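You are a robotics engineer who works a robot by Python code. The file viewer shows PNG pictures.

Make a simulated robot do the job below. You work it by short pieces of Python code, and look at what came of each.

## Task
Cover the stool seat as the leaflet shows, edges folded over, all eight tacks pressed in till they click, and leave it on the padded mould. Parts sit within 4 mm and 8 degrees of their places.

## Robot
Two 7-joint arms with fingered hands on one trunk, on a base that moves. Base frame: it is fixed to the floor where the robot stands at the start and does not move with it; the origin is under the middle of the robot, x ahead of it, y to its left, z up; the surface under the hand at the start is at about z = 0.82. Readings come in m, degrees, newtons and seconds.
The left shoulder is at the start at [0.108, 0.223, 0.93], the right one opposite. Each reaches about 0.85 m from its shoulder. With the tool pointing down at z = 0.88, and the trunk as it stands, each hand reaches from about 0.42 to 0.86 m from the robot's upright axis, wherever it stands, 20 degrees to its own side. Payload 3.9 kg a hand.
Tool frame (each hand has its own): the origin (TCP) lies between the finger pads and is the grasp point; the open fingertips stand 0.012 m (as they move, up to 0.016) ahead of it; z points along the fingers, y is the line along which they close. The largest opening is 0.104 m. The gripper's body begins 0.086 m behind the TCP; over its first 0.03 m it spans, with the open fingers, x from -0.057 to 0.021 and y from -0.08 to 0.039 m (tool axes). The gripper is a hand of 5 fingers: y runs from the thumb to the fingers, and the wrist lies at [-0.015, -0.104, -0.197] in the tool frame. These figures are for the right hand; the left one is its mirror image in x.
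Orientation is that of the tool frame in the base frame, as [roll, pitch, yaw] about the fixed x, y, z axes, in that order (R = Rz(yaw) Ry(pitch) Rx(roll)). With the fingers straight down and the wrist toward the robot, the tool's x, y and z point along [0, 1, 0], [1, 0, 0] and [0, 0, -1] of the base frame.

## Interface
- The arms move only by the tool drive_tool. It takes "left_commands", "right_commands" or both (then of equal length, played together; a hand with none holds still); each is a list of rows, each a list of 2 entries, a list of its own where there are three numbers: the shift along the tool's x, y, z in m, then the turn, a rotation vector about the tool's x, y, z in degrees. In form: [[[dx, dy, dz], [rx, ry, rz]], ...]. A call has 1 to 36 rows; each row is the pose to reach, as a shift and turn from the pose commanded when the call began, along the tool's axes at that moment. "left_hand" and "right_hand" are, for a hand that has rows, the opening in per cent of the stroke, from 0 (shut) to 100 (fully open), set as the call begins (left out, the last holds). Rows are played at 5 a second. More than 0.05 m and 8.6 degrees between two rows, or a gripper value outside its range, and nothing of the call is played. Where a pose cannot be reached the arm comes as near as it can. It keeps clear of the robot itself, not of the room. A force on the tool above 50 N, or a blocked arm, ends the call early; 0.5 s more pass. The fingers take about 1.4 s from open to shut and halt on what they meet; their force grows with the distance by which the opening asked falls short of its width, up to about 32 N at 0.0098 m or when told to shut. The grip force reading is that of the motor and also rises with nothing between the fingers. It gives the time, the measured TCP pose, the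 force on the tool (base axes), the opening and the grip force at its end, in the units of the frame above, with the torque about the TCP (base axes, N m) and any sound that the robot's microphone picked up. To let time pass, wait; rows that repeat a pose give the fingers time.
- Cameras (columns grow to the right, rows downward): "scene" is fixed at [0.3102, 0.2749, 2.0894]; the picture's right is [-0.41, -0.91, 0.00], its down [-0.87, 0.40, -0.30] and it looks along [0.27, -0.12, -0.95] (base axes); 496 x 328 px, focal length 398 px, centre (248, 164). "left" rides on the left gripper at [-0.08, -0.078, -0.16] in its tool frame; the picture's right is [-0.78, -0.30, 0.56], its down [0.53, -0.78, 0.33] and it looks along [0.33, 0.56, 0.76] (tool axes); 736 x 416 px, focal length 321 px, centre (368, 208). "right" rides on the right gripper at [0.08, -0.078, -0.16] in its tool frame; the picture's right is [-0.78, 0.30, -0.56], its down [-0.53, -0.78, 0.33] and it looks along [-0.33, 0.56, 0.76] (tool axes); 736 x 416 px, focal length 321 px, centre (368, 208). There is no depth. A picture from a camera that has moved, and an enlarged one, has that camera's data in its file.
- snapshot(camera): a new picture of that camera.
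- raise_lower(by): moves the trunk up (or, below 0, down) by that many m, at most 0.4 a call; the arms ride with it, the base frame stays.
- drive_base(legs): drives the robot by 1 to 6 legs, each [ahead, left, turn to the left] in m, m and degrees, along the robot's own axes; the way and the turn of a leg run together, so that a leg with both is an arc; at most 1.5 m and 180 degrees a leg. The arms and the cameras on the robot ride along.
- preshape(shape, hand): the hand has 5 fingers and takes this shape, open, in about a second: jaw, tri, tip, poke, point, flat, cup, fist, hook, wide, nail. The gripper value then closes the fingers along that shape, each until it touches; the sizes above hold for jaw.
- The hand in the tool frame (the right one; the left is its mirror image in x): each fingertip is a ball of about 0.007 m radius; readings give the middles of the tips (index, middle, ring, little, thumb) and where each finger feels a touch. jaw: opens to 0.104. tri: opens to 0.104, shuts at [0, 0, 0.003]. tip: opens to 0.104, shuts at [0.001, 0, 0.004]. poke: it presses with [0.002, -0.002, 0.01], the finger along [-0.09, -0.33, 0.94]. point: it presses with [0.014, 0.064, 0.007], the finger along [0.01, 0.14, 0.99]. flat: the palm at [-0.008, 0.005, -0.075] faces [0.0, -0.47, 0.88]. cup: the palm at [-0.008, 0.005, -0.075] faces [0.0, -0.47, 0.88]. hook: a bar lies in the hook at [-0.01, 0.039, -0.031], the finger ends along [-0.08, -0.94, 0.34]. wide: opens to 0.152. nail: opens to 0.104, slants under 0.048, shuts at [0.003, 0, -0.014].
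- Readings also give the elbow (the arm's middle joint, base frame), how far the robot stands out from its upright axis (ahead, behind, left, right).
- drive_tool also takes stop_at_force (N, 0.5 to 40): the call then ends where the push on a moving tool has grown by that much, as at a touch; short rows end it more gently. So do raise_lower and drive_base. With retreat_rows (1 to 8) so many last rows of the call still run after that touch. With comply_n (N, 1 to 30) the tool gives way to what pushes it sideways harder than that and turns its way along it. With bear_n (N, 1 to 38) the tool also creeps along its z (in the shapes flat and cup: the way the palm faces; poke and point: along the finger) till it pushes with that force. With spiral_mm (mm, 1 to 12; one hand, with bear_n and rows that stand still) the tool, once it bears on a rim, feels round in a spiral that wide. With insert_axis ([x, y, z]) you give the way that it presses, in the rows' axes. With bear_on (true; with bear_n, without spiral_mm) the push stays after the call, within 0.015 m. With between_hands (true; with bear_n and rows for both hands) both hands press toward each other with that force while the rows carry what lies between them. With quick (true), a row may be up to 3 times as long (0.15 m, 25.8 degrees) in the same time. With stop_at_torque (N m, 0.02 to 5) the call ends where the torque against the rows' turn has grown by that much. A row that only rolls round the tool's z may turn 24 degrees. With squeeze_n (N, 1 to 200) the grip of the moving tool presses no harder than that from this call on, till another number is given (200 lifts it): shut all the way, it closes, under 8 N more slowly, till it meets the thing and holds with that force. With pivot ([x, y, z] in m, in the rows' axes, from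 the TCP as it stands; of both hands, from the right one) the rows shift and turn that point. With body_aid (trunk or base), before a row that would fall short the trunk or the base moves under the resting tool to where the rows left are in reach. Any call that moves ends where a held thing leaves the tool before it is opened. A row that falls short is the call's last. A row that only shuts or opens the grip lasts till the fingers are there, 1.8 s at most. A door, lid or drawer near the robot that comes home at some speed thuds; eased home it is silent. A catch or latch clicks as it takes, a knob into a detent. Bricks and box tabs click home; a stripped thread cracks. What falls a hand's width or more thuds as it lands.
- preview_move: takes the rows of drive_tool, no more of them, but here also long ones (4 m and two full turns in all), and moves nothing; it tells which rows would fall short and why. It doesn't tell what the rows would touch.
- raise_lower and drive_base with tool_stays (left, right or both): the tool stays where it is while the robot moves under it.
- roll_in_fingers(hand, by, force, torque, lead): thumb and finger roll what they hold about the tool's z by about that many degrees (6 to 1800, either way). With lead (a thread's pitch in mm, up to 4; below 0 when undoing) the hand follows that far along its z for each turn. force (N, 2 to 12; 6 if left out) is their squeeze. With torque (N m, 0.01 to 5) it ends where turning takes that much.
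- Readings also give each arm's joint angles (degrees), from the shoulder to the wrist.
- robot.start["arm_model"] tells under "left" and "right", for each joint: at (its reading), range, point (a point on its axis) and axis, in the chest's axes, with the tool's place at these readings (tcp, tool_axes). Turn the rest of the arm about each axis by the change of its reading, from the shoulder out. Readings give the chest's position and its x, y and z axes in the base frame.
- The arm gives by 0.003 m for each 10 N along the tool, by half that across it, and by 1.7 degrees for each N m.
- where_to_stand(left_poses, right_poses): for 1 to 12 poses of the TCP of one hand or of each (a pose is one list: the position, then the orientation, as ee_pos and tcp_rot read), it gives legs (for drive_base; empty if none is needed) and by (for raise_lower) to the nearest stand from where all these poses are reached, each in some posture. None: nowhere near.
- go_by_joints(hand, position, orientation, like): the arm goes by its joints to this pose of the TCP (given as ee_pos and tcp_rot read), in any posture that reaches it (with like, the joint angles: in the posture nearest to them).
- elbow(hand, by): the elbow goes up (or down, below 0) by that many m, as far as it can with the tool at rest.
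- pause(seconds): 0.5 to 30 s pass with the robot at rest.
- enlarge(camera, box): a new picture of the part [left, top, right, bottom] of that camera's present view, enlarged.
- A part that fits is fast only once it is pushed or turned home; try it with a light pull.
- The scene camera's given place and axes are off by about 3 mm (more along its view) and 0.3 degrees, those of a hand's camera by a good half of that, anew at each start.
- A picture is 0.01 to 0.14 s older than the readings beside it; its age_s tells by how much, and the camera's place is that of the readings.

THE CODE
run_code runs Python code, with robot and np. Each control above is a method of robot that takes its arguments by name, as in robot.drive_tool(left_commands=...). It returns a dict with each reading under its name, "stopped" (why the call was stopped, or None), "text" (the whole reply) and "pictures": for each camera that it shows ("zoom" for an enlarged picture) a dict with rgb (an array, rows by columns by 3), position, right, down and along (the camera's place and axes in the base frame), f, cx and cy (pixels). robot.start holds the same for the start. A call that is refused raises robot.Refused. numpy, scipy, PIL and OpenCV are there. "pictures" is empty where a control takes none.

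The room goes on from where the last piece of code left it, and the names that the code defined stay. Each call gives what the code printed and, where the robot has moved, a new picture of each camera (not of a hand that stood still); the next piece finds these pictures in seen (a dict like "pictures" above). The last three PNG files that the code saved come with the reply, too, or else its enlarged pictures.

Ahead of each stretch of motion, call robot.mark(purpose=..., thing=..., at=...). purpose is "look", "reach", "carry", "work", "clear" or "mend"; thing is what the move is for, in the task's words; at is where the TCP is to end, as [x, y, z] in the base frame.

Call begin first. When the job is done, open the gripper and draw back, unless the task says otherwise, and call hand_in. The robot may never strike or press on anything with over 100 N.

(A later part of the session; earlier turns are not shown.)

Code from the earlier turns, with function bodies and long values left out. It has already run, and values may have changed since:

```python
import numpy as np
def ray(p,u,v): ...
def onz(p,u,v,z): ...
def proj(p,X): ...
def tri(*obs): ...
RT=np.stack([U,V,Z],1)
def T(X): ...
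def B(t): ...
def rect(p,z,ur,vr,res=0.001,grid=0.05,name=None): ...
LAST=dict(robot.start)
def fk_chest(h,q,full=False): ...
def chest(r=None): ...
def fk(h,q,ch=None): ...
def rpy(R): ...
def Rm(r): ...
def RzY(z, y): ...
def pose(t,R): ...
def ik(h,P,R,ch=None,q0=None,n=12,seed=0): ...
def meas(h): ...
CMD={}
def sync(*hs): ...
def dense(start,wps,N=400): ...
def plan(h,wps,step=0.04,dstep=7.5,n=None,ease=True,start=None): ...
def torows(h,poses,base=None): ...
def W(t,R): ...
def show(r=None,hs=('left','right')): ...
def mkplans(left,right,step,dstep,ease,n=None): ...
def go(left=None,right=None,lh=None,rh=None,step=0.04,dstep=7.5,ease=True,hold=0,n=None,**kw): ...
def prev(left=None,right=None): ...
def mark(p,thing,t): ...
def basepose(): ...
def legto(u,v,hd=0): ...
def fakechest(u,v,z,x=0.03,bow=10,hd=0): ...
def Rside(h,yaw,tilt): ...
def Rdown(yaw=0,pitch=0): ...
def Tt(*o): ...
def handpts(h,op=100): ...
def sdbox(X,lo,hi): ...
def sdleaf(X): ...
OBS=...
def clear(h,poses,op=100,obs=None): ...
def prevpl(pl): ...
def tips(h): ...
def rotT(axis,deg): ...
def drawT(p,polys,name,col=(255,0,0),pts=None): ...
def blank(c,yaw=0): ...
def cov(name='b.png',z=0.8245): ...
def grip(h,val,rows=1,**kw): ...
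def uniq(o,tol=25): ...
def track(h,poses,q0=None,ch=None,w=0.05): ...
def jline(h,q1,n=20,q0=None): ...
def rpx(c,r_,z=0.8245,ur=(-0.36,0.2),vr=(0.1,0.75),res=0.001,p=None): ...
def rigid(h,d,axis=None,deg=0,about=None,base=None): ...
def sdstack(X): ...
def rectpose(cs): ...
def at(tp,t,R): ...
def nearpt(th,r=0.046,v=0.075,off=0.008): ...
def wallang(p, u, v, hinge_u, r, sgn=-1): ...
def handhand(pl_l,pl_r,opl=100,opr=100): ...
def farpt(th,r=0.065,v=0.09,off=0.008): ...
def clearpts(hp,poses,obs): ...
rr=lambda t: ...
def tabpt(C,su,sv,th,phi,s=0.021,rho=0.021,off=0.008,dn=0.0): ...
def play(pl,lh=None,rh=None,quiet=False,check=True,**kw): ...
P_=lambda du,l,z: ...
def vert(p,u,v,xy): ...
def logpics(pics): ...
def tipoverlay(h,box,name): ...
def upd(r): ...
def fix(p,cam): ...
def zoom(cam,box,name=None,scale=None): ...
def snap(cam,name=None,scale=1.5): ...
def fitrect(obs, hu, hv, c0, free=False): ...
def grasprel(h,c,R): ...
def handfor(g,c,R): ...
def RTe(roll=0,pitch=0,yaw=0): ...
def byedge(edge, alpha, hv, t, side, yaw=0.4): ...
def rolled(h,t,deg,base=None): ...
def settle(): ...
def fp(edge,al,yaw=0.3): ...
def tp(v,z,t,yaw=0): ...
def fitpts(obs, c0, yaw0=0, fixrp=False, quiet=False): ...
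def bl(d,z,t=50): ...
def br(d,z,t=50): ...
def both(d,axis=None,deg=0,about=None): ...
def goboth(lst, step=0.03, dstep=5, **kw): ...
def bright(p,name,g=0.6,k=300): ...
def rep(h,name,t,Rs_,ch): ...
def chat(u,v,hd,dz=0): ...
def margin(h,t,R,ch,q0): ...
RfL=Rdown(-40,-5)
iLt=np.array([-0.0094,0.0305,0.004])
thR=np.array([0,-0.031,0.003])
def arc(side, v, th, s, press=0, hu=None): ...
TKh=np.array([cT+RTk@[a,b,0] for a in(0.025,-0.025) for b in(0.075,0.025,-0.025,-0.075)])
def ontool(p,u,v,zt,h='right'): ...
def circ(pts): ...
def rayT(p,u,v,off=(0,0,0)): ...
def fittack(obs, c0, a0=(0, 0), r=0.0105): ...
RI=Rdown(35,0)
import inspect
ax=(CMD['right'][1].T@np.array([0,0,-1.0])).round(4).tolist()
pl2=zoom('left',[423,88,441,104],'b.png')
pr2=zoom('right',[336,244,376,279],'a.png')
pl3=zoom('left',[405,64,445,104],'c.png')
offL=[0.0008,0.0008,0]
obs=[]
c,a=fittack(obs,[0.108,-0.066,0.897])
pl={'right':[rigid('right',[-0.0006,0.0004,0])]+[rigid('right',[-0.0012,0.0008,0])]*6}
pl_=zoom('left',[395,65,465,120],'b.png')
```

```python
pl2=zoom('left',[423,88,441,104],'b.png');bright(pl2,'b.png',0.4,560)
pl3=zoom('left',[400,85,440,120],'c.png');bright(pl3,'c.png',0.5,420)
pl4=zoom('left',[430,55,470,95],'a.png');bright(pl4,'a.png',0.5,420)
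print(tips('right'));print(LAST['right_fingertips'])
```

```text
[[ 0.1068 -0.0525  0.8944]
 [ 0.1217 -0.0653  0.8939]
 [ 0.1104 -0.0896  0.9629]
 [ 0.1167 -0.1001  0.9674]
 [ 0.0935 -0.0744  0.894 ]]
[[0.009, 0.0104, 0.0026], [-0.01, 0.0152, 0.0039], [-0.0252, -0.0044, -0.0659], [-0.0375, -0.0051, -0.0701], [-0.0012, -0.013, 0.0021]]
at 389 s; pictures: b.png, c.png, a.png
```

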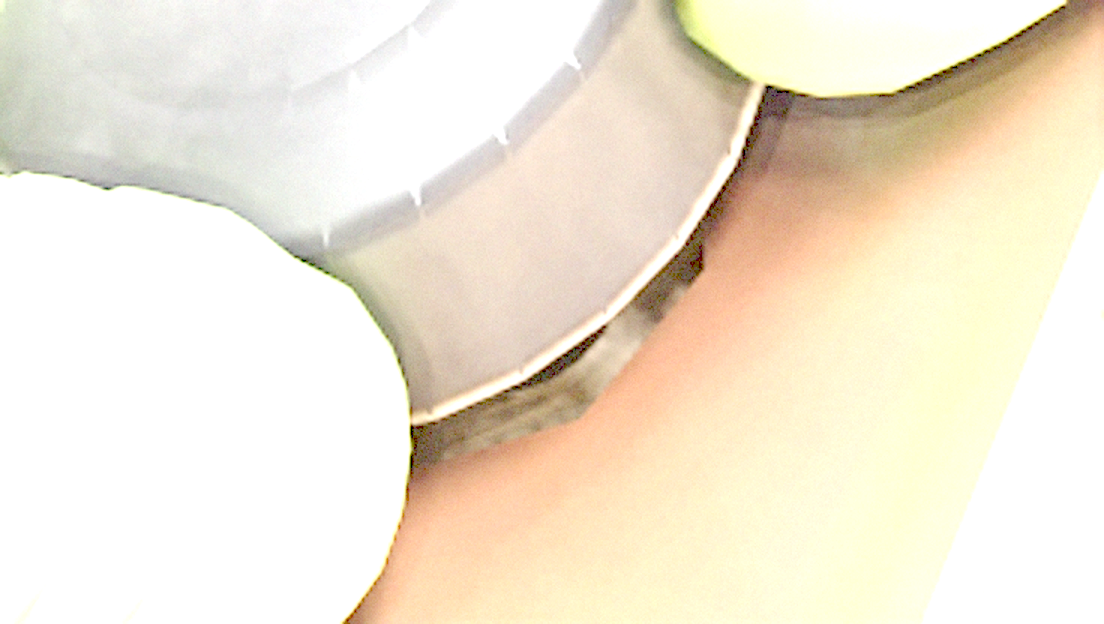

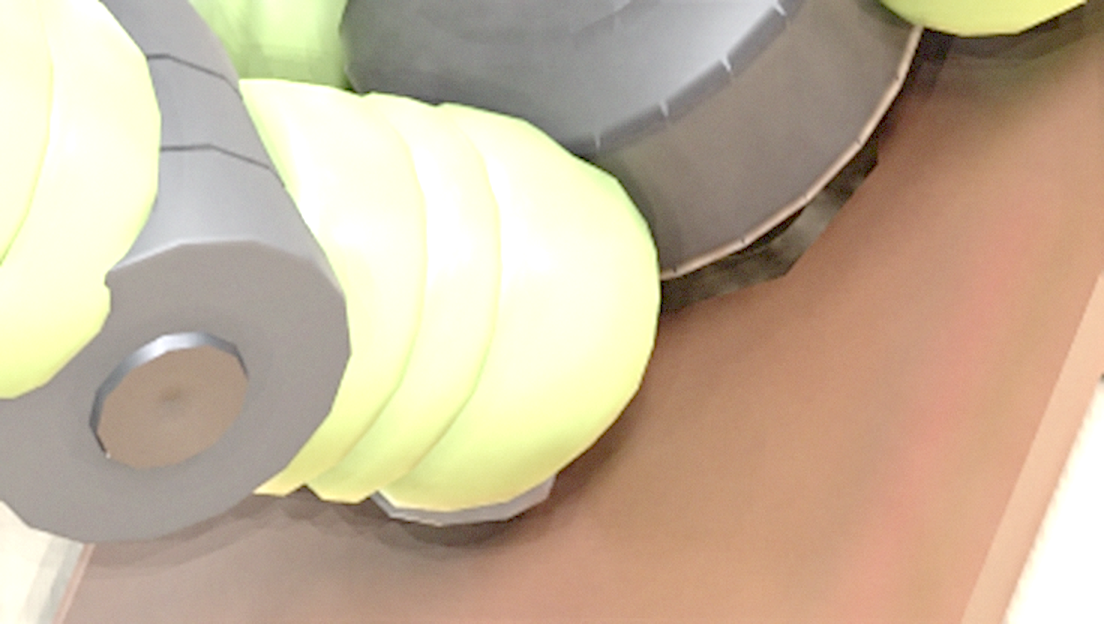

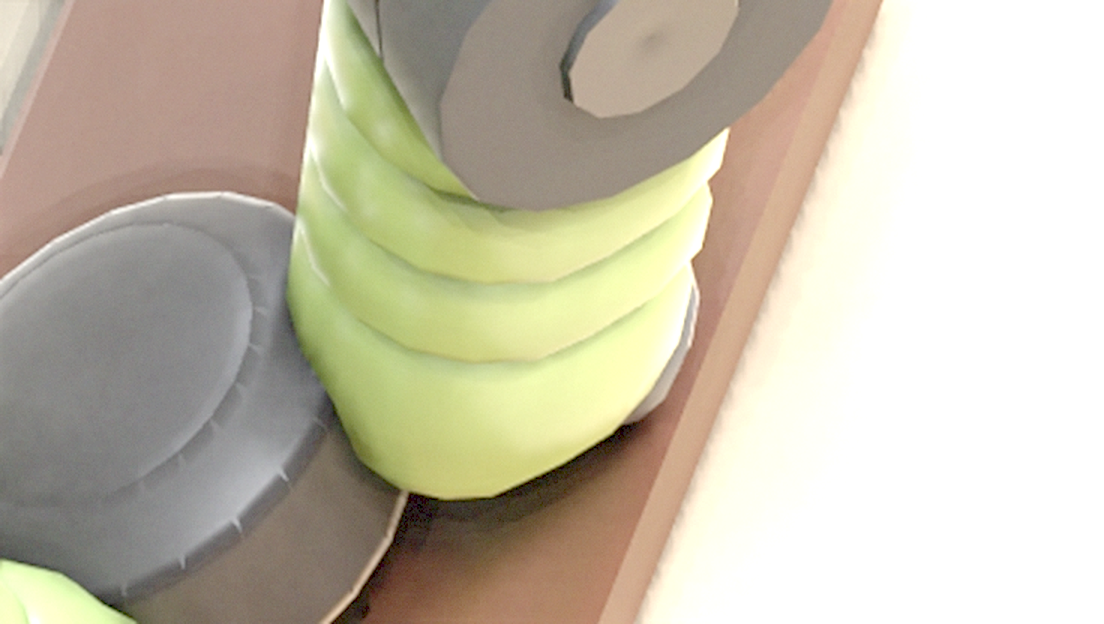

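```python
sync('right')
mark('work','tack',T(CMD['right'][0])+[0,0,-0.003])
r=play({'right':[CMD['right']]*6},bear_n=24,insert_axis=ax)
pr=zoom('right',[312,237,392,297],'a.png');bright(pr,'a.png',0.7,330);pl_=zoom('left',[395,65,465,120],'b.png');bright(pl_,'b.png',0.7,330)
```

```text
t=390.6 stopped: None
  right T [ 0.1034 -0.0648  0.894 ] dcmd [ 0.1  1.2 -2.7] 0.0deg F [-3.  -0.3 23.4] M [-0.11  0.15  0.03] w 0.0118 g 23.9 q [  97   29 -104   91 -121   50 -125]
  > left_mean force: [0.25, 0.03, 0.0]
  > right_mean force: [-2.07, -1.15, 21.01]
  > right_touch: [[0.0051, 0.0089, 0.0029], [-0.0082, 0.0103, 0.0045], -, -, [-0.002, -0.0112, 0.0053]]
  > right joints allow a turn about the tool's z of: [120.0, -20.0]
at 391 s; pictures: scene, a.png, b.png
```

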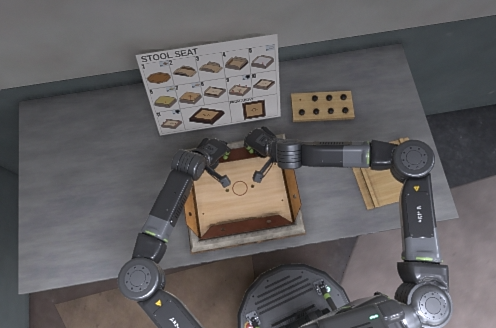

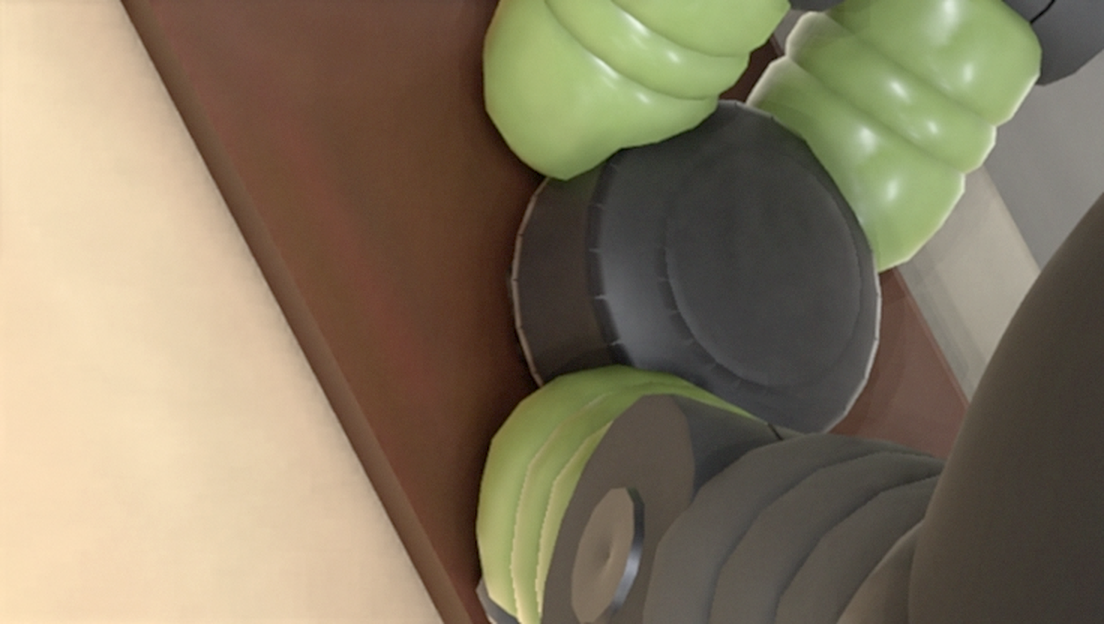

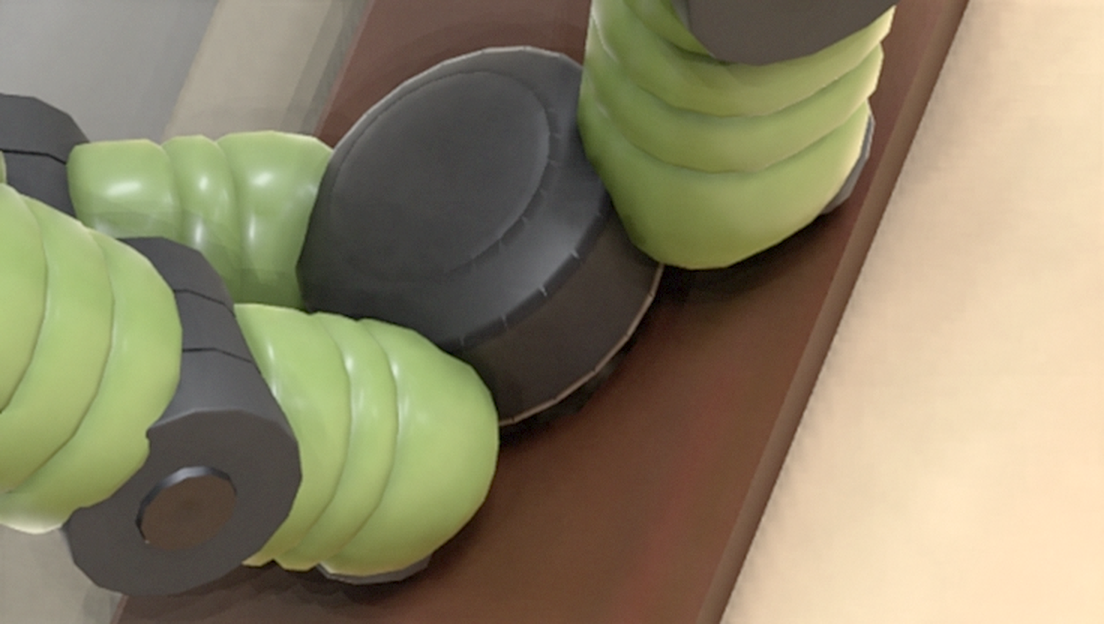

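```python
sync('right')
t0=T(CMD['right'][0])
mark('work','tack',[0.1055,-0.0655,0.913])
P0=CMD['right']
pl={'right':[P0,rigid('right',[0.0003,-0.0002,0.005]),W([0.1048,-0.0654,0.908],rotT([0,1,0],-1)@RI),W([0.1053,-0.0656,0.913],RI)]}
r=play(pl,rh=22)
pr=zoom('right',[312,237,392,297],'a.png');bright(pr,'a.png',0.7,330);pl_=zoom('left',[395,65,465,120],'b.png');bright(pl_,'b.png',0.7,330)
```

```text
t=393.7 stopped: None
  right T [ 0.1045 -0.0678  0.8992] dcmd [ -0.8  -2.2 -13.8] 0.7deg F [-0.2  0.8  0.1] M [-0.02  0.    0.05] w 0.0211 g 0.1 q [  98   29 -104   89 -114   52 -129]
  > left_touch: [[-0.0122, 0.0307, 0.011], -, -, -, -]
  > right joints allow a turn about the tool's z of: [120.0, -20.0]
at 394 s; pictures: scene, right, a.png, b.png
```

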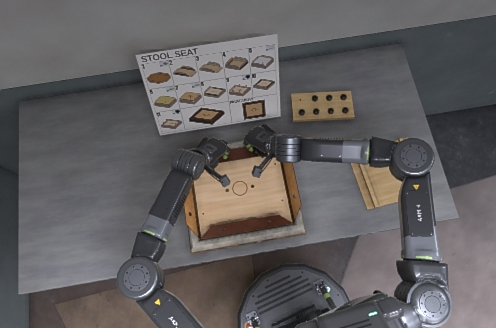

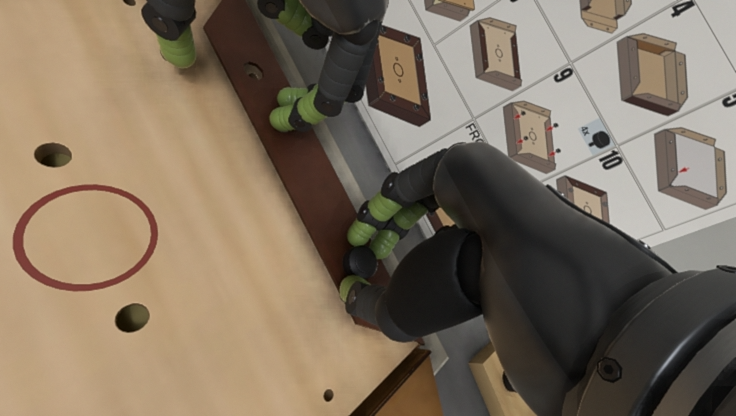

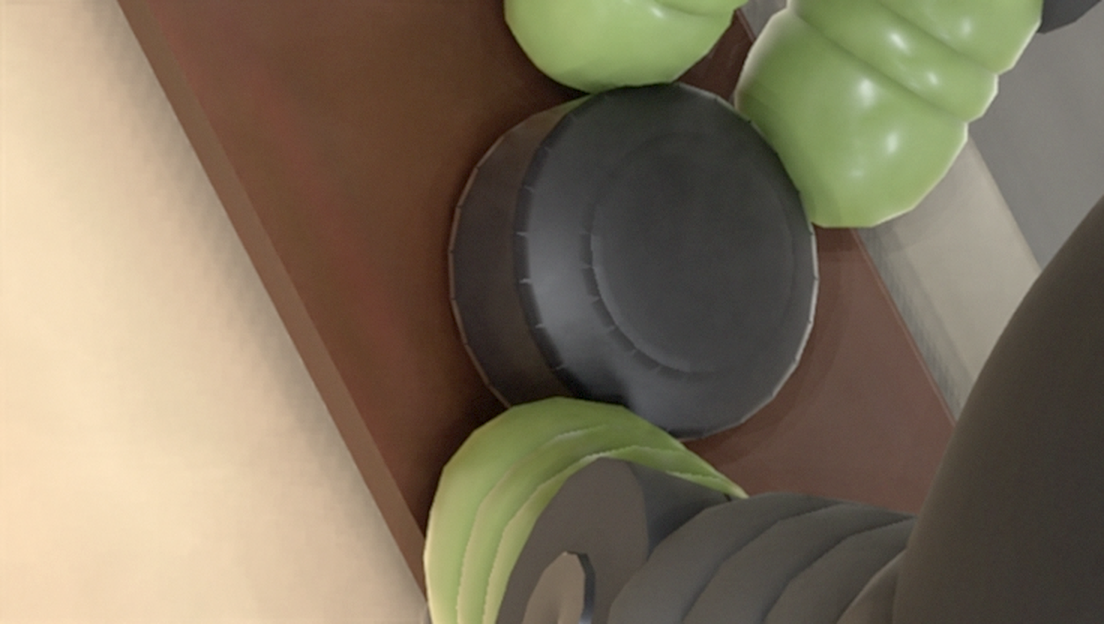

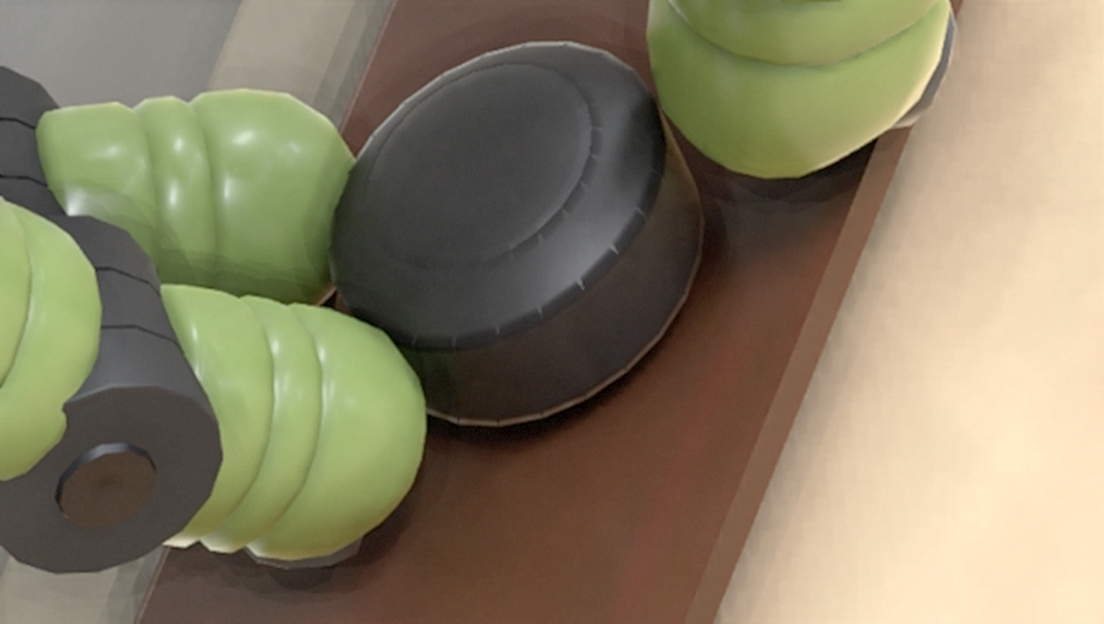

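```python
topR=[(592,255),(603,195),(640,148),(690,130),(750,150),(790,215),(790,290),(755,350),(700,368),(640,345),(607,305)]
topL=[(590,125),(575,180),(530,235),(480,262),(420,266),(375,235),(368,185),(400,125),(455,78),(520,62),(570,80)]
for z in(0.895,0.897,0.899,0.901):
    print(z,circ([T(onz(pr,u,v,z)) for u,v in topR]),circ([T(onz(pl_,u,v,z)) for u,v in topL]))
lowR=[(483,152),(458,200),(448,250),(453,302),(469,352),(495,395)]
lowL=[(455,420),(497,425),(545,416),(588,399),(630,372),(664,336),(688,293),(702,250)]
for z in(0.885,0.887,0.889):
    print(z,circ([T(onz(pr,u,v,z)) for u,v in lowR]),circ([T(onz(pl_,u,v,z)) for u,v in lowL]))
```

```text
0.895 [ 0.1096 -0.0669  0.0072] [ 0.106  -0.0689  0.007 ]
0.897 [ 0.1082 -0.0667  0.0071] [ 0.1045 -0.0676  0.0069]
0.899 [ 0.1067 -0.0664  0.007 ] [ 0.103  -0.0663  0.0068]
0.901 [ 0.1053 -0.0662  0.0069] [ 0.1015 -0.065   0.0067]
0.885 [ 0.1096 -0.0668  0.0111] [ 0.1052 -0.0679  0.0101]
0.887 [ 0.1082 -0.0665  0.011 ] [ 0.1038 -0.0667  0.01  ]
0.889 [ 0.1069 -0.0663  0.0108] [ 0.1025 -0.0654  0.0099]
at 394 s; pictures: none, as the robot has not moved
```

```python
sync('right')
mark('work','tack',[0.107,-0.066,0.903])
r=play({'right':[W([0.1055,-0.067,0.906],RI),W([0.107,-0.066,0.9135],RI)]})
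r=grip('right',0,squeeze_n=12)
print(LAST['right_fingertips'])
pr=zoom('right',[312,237,392,297],'a.png');bright(pr,'a.png',0.7,330);pl_=zoom('left',[395,55,465,110],'b.png');bright(pl_,'b.png',0.7,330)
```

```text
t=394.5 stopped: None
  right T [ 0.1075 -0.066   0.9143] dcmd [ 0.5 -0.   0.8] 0.3deg F [ 0.6  0.2 -0.2] M [0.   0.   0.01] w 0.0238 g 0.0 q [ 100   29 -103   88 -112   53 -130]
  > left_touch: [[-0.0132, 0.0317, 0.0122], -, -, -, -]
  > right joints allow a turn about the tool's z of: [120.0, -20.0]
t=396.1 stopped: None
  right T [ 0.1075 -0.0661  0.914 ] dcmd [ 0.5 -0.1  0.5] 0.3deg F [-0.3 -0.1  0. ] M [-0.03  0.    0.  ] w 0.0 g 11.7 q [ 100   29 -103   89 -112   53 -130]
  > left_mean force: [-0.09, 0.68, 2.13]
  > left_touch: [[-0.0131, 0.0324, 0.0127], -, -, -, -]
  > right_mean force: [-0.11, 0.03, -0.12]
  > right joints allow a turn about the tool's z of: [120.0, -20.0]
[[0.0082, 0.0028, 0.0039], [-0.0094, 0.0018, 0.0035], [-0.0249, -0.0074, -0.0557], [-0.0361, -0.0075, -0.0632], [0.0004, -0.0059, 0.0027]]
at 396 s; pictures: scene, right, a.png, b.png
```

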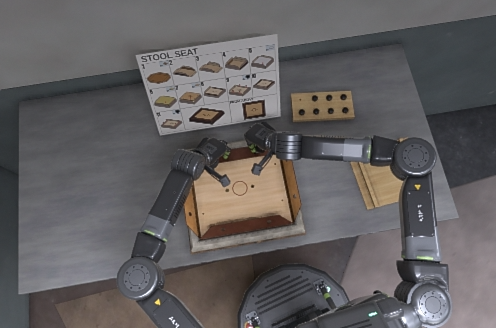

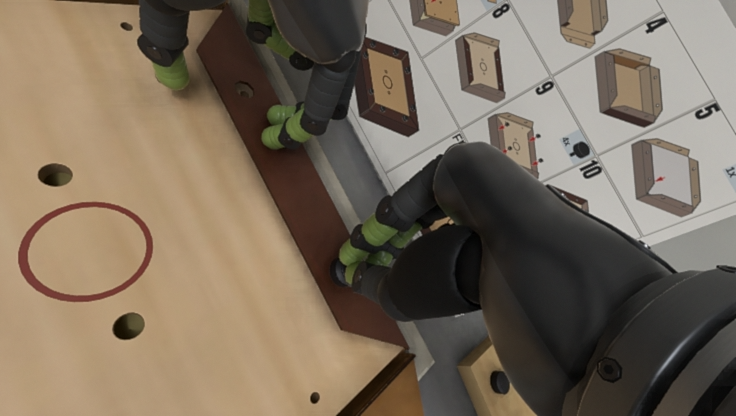

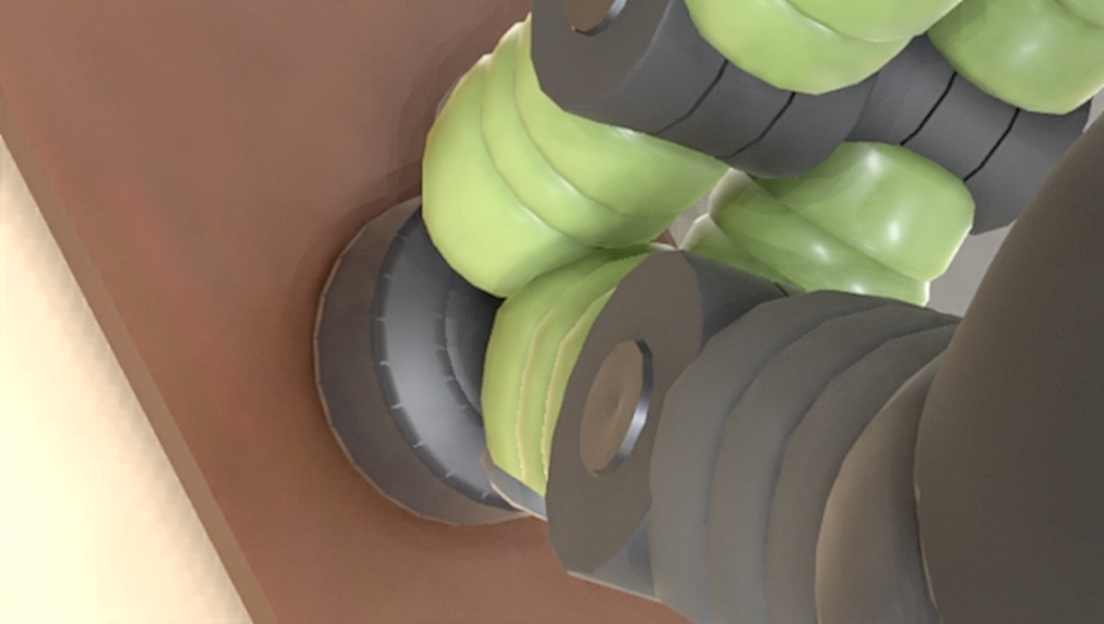

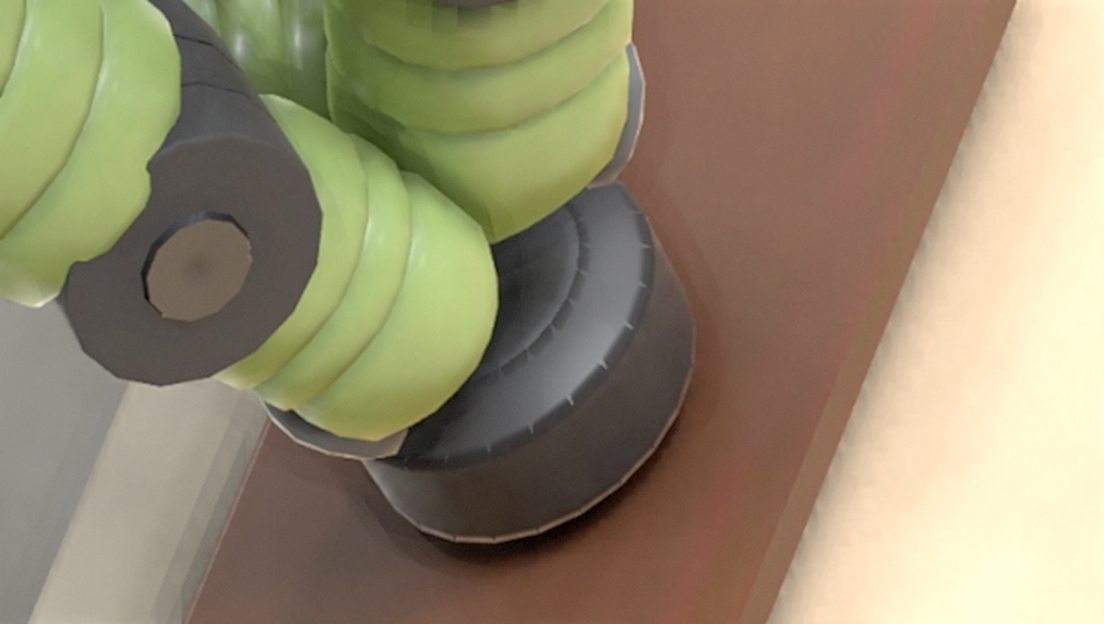

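```python
sync('right')
pl={'right':[rigid('right',[0,0,-d]) for d in(0.004,0.008,0.012,0.016,0.02,0.024,0.028)]}
r=play(pl,stop_at_force=30)
pr=zoom('right',[312,237,392,297],'a.png');bright(pr,'a.png',0.7,330);pl_=zoom('left',[395,65,465,120],'b.png');bright(pl_,'b.png',0.7,330)
```

```text
t=398.4 stopped: stopped in row 7 (right hand): the force on the tool changed by as much as was asked; the commanded pose now lies on the row's line, as far along as the tool got
  right T [ 0.1085 -0.0624  0.905 ] dcmd [ 1.   3.8 19. ] 0.6deg F [ 0.3 -0.5  3.4] M [ 0.    0.   -0.03] w 0.0 g 12.0 q [  98   29 -103   88 -114   51 -130]
  > right joints allow a turn about the tool's z of: [120.0, -20.0]
  > heard: snap
  > stopped in row 7 (right hand): the force on the tool changed by as much as was asked; the commanded pose now lies on the row's line, as far along as the tool got
at 398 s; pictures: scene, right, a.png, b.png
```

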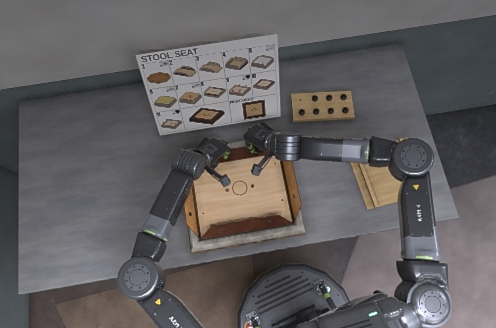

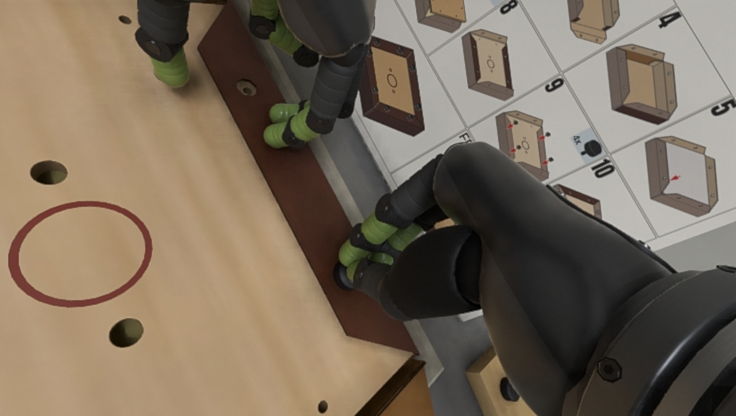

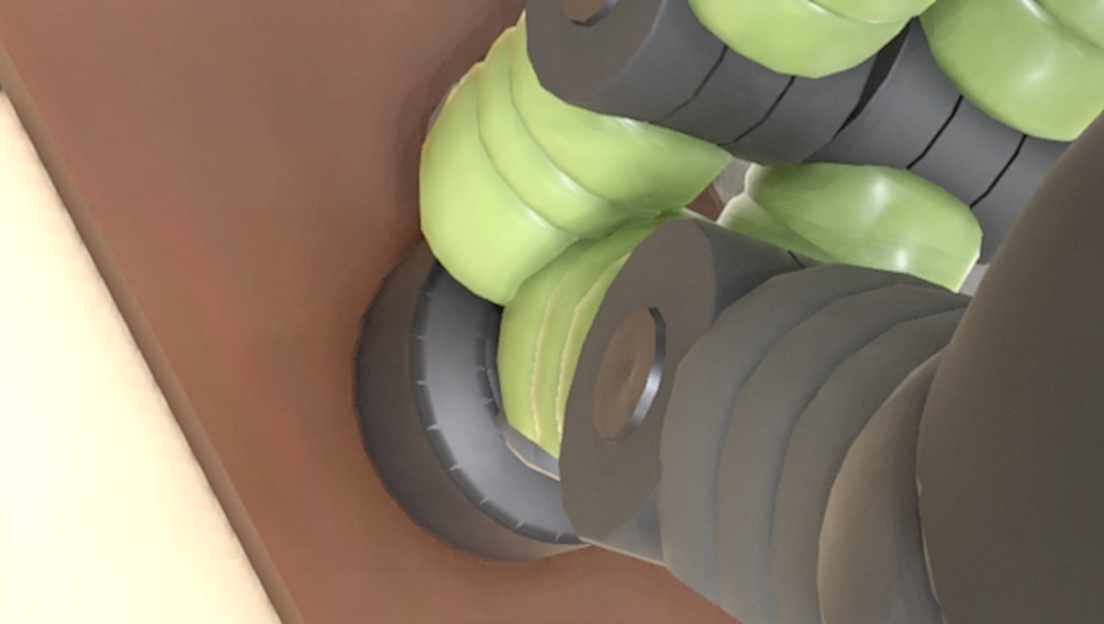

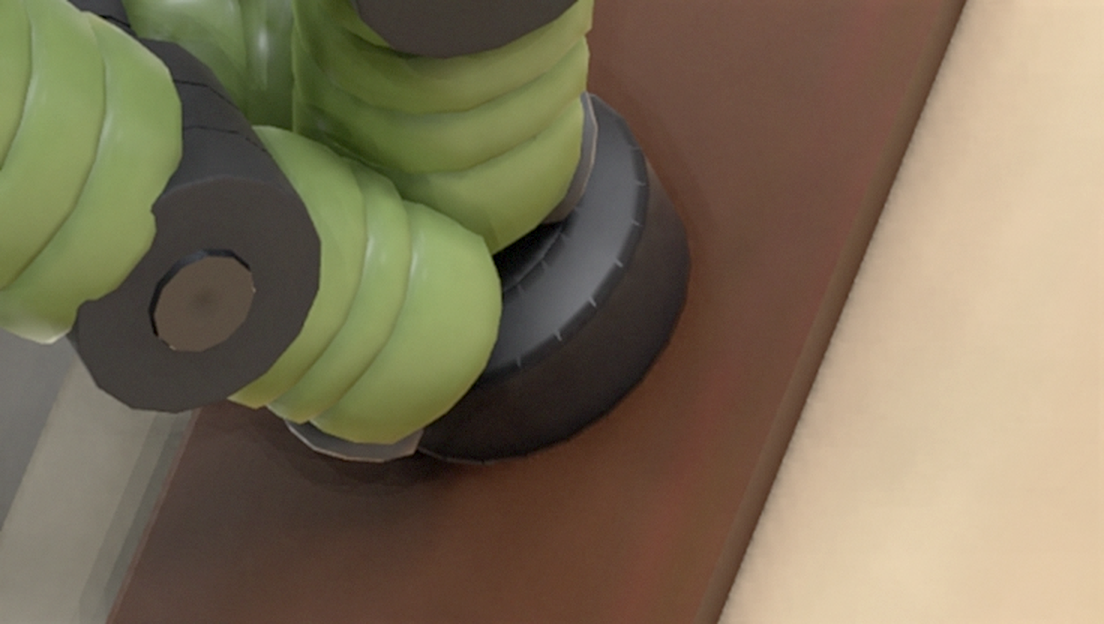

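```python
sync()
print(list(OBS.keys()))
print(TKh, iLt, thR)
ps=zoom('scene',[180,185,320,255],'c.png')
RnL=Rdown(-70,0)
mLt=np.array([0.0088,0.004,0.0038])
ch=chest()
rep('left','near',[-0.11,0.09,0.895],[(y,Rdown(y,0)) for y in(-40,-50,-60,-70,-80)],ch)
rep('left','near',[-0.11,0.06,0.895],[(y,Rdown(y,0)) for y in(-40,-50,-60,-70,-80)],ch)
rep('right','NR',[-0.114,-0.065,0.9],[(y,Rdown(y,0)) for y in(0,10,20,30,40,50,60)],ch)
rep('right','NL',[-0.114,0.075,0.9],[(y,Rdown(y,0)) for y in(0,10,20,30,40,50,60)],ch)
rep('right','FL',[0.106,0.075,0.9],[(y,Rdown(y,0)) for y in(0,10,20,30,40,50,60)],ch)
for i in range(1,8): rep('right','tk%d'%i,[*TKh[i][:2],0.85],[(y,Rdown(y,0)) for y in(-20,-12,-5,0,5,10)],ch)
for y in(20,30,40): handhand([W([-0.11,0.09,0.895],RnL)],[W([-0.114,-0.065,0.9],Rdown(y,0))],0,25)
```

```text
['table', 'mould', 'leaflet', 'stack', 'box']
[[ 0.2859 -0.2524  0.848 ]
 [ 0.2797 -0.3021  0.848 ]
 [ 0.2736 -0.3517  0.848 ]
 [ 0.2675 -0.4013  0.848 ]
 [ 0.2362 -0.2463  0.848 ]
 [ 0.2301 -0.2959  0.848 ]
 [ 0.224  -0.3455  0.848 ]
 [ 0.2178 -0.3952  0.848 ]] [-0.0094  0.0305  0.004 ] [ 0.    -0.031  0.003]
   left near -40:24(q4) -50:28(q4) -60:32(q4) -70:37(q4) -80:41(q4)
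   left near -40:23(q4) -50:26(q4) -60:30(q4) -70:35(q4) -80:39(q4)
   right NR 0:21(q4) 10:18(q4) 20:17(q4) 30:15(q4) 40:15(q4) 50:16(q4) 60:17(q4)
   right NL 0:13(q2) 10:16(q2) 20:20(q2) 30:24(q2) 40:27(q2) 50:31(q2) 60:34(q2)
   right FL 0:16(q2) 10:20(q2) 20:23(q2) 30:25(q2) 40:27(q2) 50:28(q2) 60:28(q2)
   right tk1 -20:46(q3) -12:47(q3) -5:42(q7) 0:35(q7) 5:27(q7) 10:18(q7)
   right tk2 -20:45(q5) -12:47(q5) -5:38(q7) 0:31(q7) 5:23(q7) 10:14(q7)
   right tk3 -20:45(q5) -12:44(q7) -5:34(q7) 0:26(q7) 5:17(q7) 10:7(q7)
   right tk4 -20:41(q5) -12:41(q5) -5:43(q5) 0:44(q5) 5:45(q7) 10:38(q7)
   right tk5 -20:40(q5) -12:40(q5) -5:42(q5) 0:44(q5) 5:41(q7) 10:34(q7)
   right tk6 -20:38(q5) -12:40(q5) -5:42(q5) 0:44(q7) 5:37(q7) 10:29(q7)
   right tk7 -20:38(q5) -12:40(q5) -5:43(q5) 0:38(q7) 5:30(q7) 10:22(q7)
hand-hand (0.0807, 0, [-0.01, 0.034, -0.035], [0.01, 0.041, -0.035])
hand-hand (0.0739, 0, [-0.01, 0.034, -0.035], [0.01, 0.041, -0.035])
hand-hand (0.0678, 0, [-0.01, 0.034, -0.035], [0.01, 0.041, -0.035])
at 398 s; pictures: c.png
```

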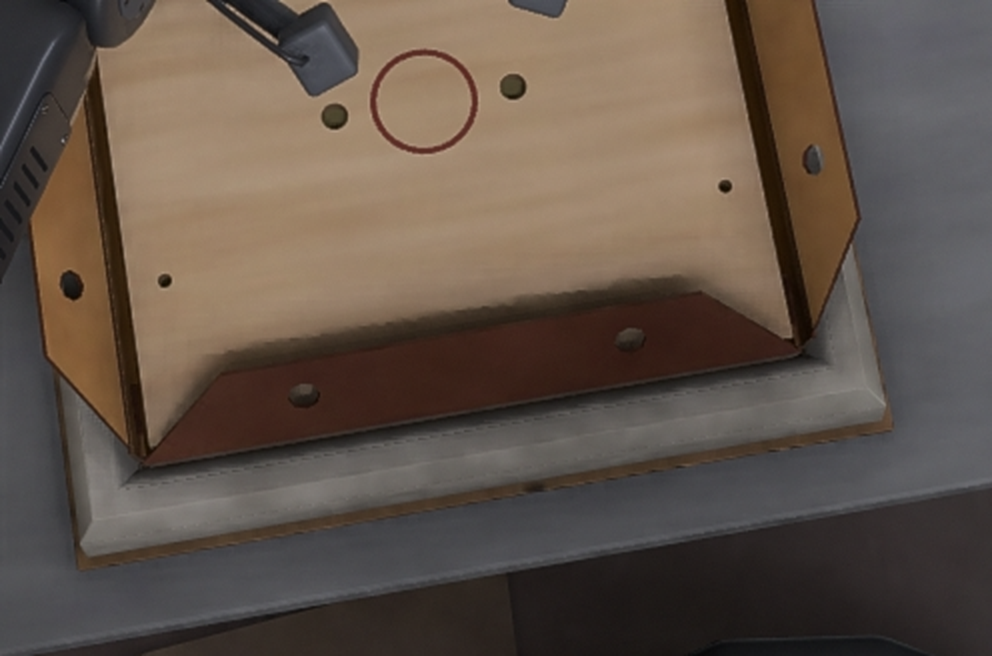

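```python
offS=np.array([-0.0035,0.003,0])
print(T(onz(ps,143,466,0.882))+offS,T(onz(ps,803,353,0.882))+offS)
for z in(0.885,0.895,0.905,0.915): print(z,T(onz(ps,222,373,z))+offS,T(onz(ps,700,293,z))+offS,T(onz(ps,303,395,z-0.01))+offS,T(onz(ps,630,339,z-0.01))+offS)
for u,v in[(165,281),(725,186),(335,116),(513,87)]: print(T(onz(ps,u,v,0.8788))+offS)
vL=0.045
arcL=[at(mLt,arc(-1,vL,th,s,pr_,-0.135),RnL) for th,s,pr_ in[(35,0.034,0),(50,0.034,0),(65,0.034,0),(78,0.034,0),(90,0.034,0.0)]]
for a_ in arcL: print(T(a_[0]))
RT0=Rdown(-12,0)
def totack(i,h=0.872): return W([TKh[i][0]-0.0003,TKh[i][1],h],RT0)
wl=[W([0.083,0.062,0.925],RfL),W([-0.02,0.058,0.955],Rdown(-55,0)),W([-0.118,vL+0.003,0.95],RnL),arcL[0]]
wr=[W([0.108,-0.064,0.93],RI),W([0.135,-0.16,0.955],Rdown(15,0)),W([0.205,-0.24,0.92],Rdown(-8,0)),totack(4)]
pl=mkplans(wl,wr,0.04,7.5,True)
clear('left',pl['left'],20);clear('right',pl['right'],25);handhand(pl['left'],pl['right'],45,25);prevpl(pl);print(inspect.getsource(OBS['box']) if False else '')
```

```text
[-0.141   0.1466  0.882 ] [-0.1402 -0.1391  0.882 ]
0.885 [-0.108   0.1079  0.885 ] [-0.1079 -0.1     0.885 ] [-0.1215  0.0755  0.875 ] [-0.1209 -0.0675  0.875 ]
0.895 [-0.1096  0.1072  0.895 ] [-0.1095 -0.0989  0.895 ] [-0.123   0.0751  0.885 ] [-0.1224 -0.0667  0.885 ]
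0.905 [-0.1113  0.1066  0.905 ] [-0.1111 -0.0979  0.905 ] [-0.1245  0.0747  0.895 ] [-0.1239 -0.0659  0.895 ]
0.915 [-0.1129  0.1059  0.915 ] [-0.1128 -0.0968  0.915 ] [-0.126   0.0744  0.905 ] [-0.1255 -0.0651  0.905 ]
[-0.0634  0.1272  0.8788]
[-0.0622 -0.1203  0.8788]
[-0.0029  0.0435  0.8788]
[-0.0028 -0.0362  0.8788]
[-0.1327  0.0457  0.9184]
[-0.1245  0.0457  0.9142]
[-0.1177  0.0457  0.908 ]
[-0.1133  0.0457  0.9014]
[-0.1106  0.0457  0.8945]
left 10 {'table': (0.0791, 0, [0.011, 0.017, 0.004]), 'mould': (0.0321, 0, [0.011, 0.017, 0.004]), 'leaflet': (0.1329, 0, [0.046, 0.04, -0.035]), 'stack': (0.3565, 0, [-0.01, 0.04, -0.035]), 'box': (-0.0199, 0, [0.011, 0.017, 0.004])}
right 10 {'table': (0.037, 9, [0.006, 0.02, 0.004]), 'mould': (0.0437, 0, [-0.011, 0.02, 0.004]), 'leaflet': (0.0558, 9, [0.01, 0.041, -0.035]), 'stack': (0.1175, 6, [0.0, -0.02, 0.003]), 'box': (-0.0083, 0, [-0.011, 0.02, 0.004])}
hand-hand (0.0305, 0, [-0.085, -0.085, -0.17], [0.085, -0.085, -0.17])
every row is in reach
at 398 s; pictures: scene
```

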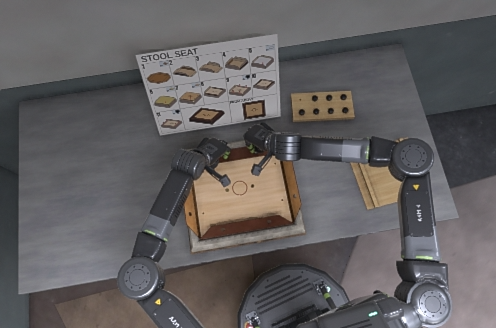

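```python
arcL=[at(mLt,arc(-1,vL,th,s,pr_,hu),RnL) for th,s,pr_,hu in[(25,0.031,0,-0.138),(45,0.031,0,-0.138),(62,0.031,0,-0.137),(77,0.031,0,-0.136),(90,0.031,0.0,-0.135)]]
for a_ in arcL: print(T(a_[0]))
wl=[W([0.084,0.062,0.925],RfL),W([-0.02,0.058,0.96],Rdown(-55,0)),W([-0.125,vL+0.003,0.957],RnL),arcL[0]]
p1=mkplans(wl,None,0.04,7.5,True)['left']
p2=plan('left',arcL[1:],0.008,7.5,start=arcL[0])
L=p1+p2
Rr=plan('right',wr,0.04,7.5,n=len(L))
print(len(p1),len(p2),len(Rr));handhand(L,Rr,45,25);clear('right',Rr[2:],25)
mark('reach','tack',T(totack(4)[0]))
r=play({'left':L,'right':Rr},lh=0,rh=25,squeeze_n=10)
pr=zoom('right',[290,220,420,330],'a.png');pl_=snap('left','b.png',1.5)
```

```text
[-0.1429  0.0457  0.9173]
[-0.1322  0.0457  0.9137]
[-0.1236  0.0457  0.908 ]
[-0.1175  0.0457  0.9012]
[-0.1136  0.0457  0.8945]
9 7 16
hand-hand (0.0305, 0, [-0.085, -0.085, -0.17], [0.085, -0.085, -0.17])
right 14 {'table': (0.037, 13, [0.006, 0.02, 0.004]), 'mould': (0.0602, 0, [0.006, 0.02, 0.004]), 'leaflet': (0.0558, 13, [0.01, 0.041, -0.035]), 'stack': (0.117, 9, [0.0, -0.02, 0.003]), 'box': (0.0082, 0, [0.006, 0.02, 0.004])}
t=402.0 stopped: None
  left T [-0.1143  0.0454  0.895 ] dcmd [-0.7 -0.3  0.5] 0.4deg F [-1.2  0.3  5.1] M [-0.02  0.05  0.02] w 0.0001 g 10.1 q [ 87  49 -90 113  99 -53 -27]
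  right T [ 0.2327 -0.2499  0.8698] dcmd [-3.3 -3.6 -2.2] 0.7deg F [-0.2 -0.6 -0.1] M [-0.01  0.02 -0.01] w 0.0247 g 0.1 q [  94   34 -106   69 -121   61 -106]
  > left joints allow a turn about the tool's z of: [160.0, -170.0]
  > right joints allow a turn about the tool's z of: [60.0, -40.0]
at 402 s; pictures: scene, right, left, a.png, b.png
```

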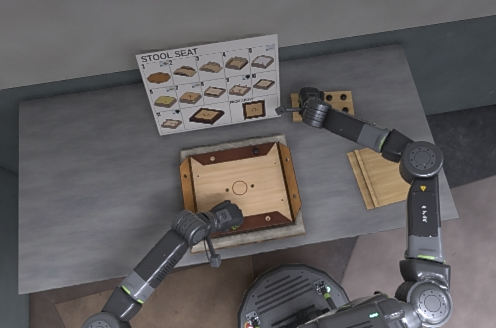

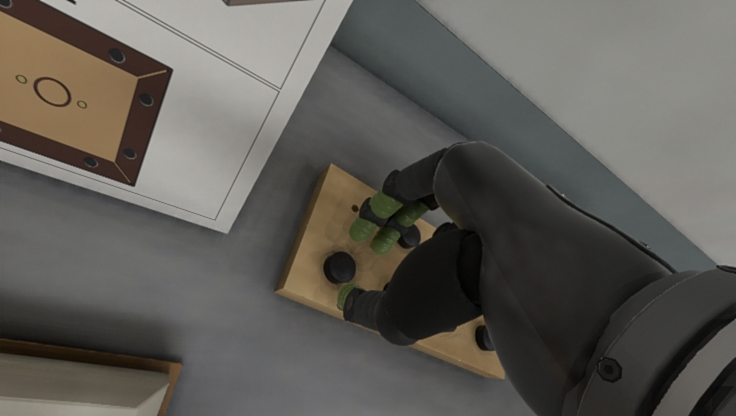

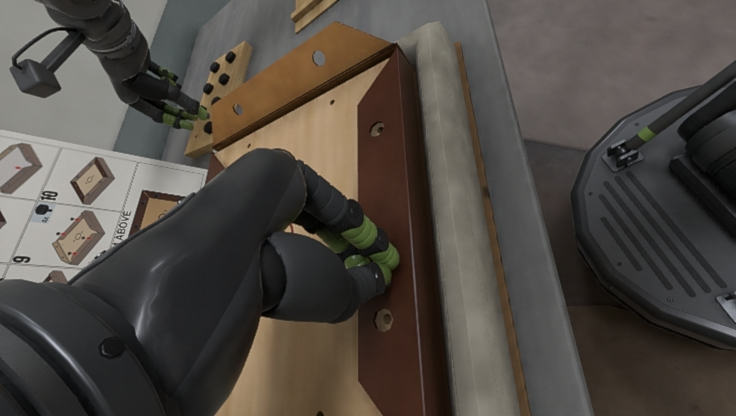

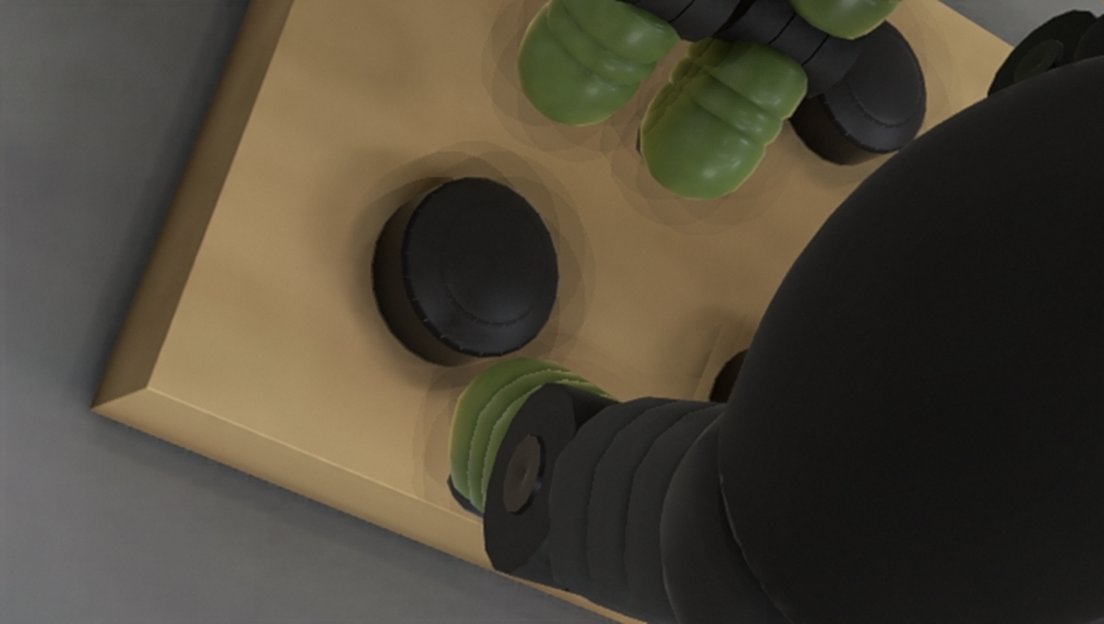

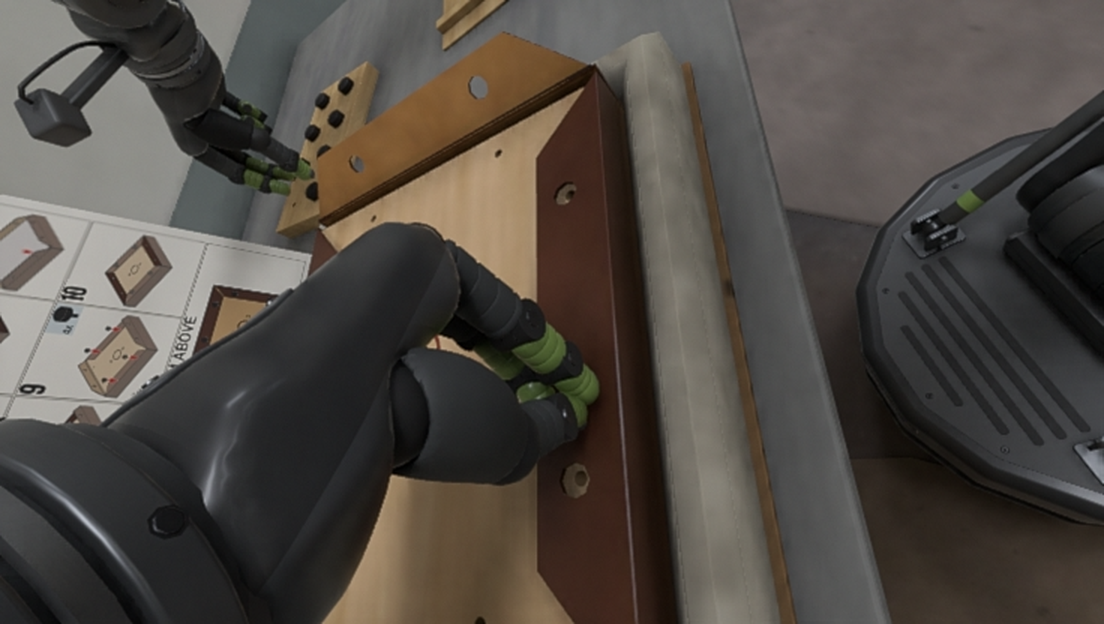

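```python
rim=[(404,265),(412,215),(440,187),(475,178),(510,187),(542,218),(558,268),(548,318),(515,350),(480,357),(445,343),(415,308)]
low=[(372,270),(385,222),(380,315),(408,350),(445,366)]
print(circ([T(onz(pr,u,v,0.8463)) for u,v in rim]),circ([T(onz(pr,u,v,0.8388)) for u,v in low]),TKh[4])
P,R=meas('right');print(np.round(R.T@RT,3))
pl2=zoom('left',[360,115,395,145],'b.png');bright(pl2,'b.png',0.7,330)
```

```text
[ 0.2353 -0.2469  0.0104] [ 0.2353 -0.2469  0.0104] [ 0.2362 -0.2463  0.848 ]
[[ 0.204  0.979 -0.01 ]
 [ 0.979 -0.204  0.003]
 [ 0.001 -0.011 -1.   ]]
at 402 s; pictures: b.png
```

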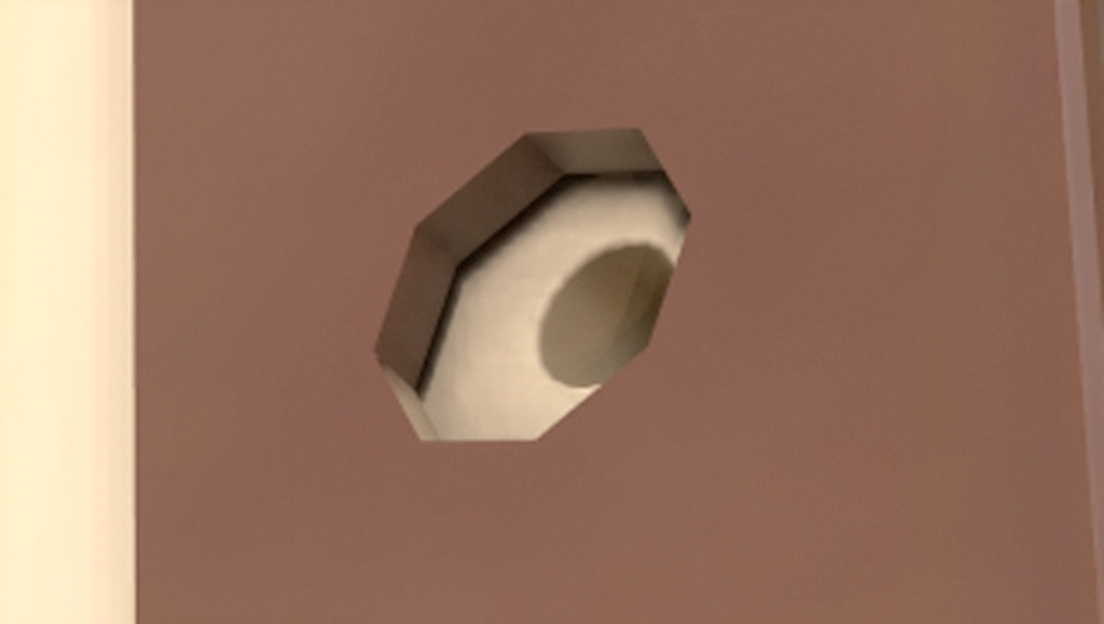

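```python
sync('right')
def descend_tack(c,z=0.8508):
    sync('right');t0=T(CMD['right'][0]);t1=np.array([c[0]+0.0004,c[1]-0.0006,z])
    mark('reach','tack',t1)
    pl={'right':[W([*(t0[:2]+(t1-t0)[:2]*a),t0[2]+(t1-t0)[2]*b],RT0) for a,b in[(0.7,0.25),(1,0.55),(1,0.8),(1,0.95),(1,1)]]}
    r=play(pl,stop_at_force=6)
    global pr
    pr=zoom('right',[312,237,392,297],'a.png');bright(pr,'a.png',0.7,330)
descend_tack([0.2353,-0.2469])
```

```text
t=403.6 stopped: None
  right T [ 0.2369 -0.2469  0.8526] dcmd [1.2 0.6 1.8] 0.3deg F [-1.2 -1.  -0.2] M [-0.05 -0.02  0.02] w 0.0247 g 0.1 q [  92   33 -106   66 -121   59 -105]
  > right joints allow a turn about the tool's z of: [50.0, -40.0]
at 404 s; pictures: scene, right, a.png
```

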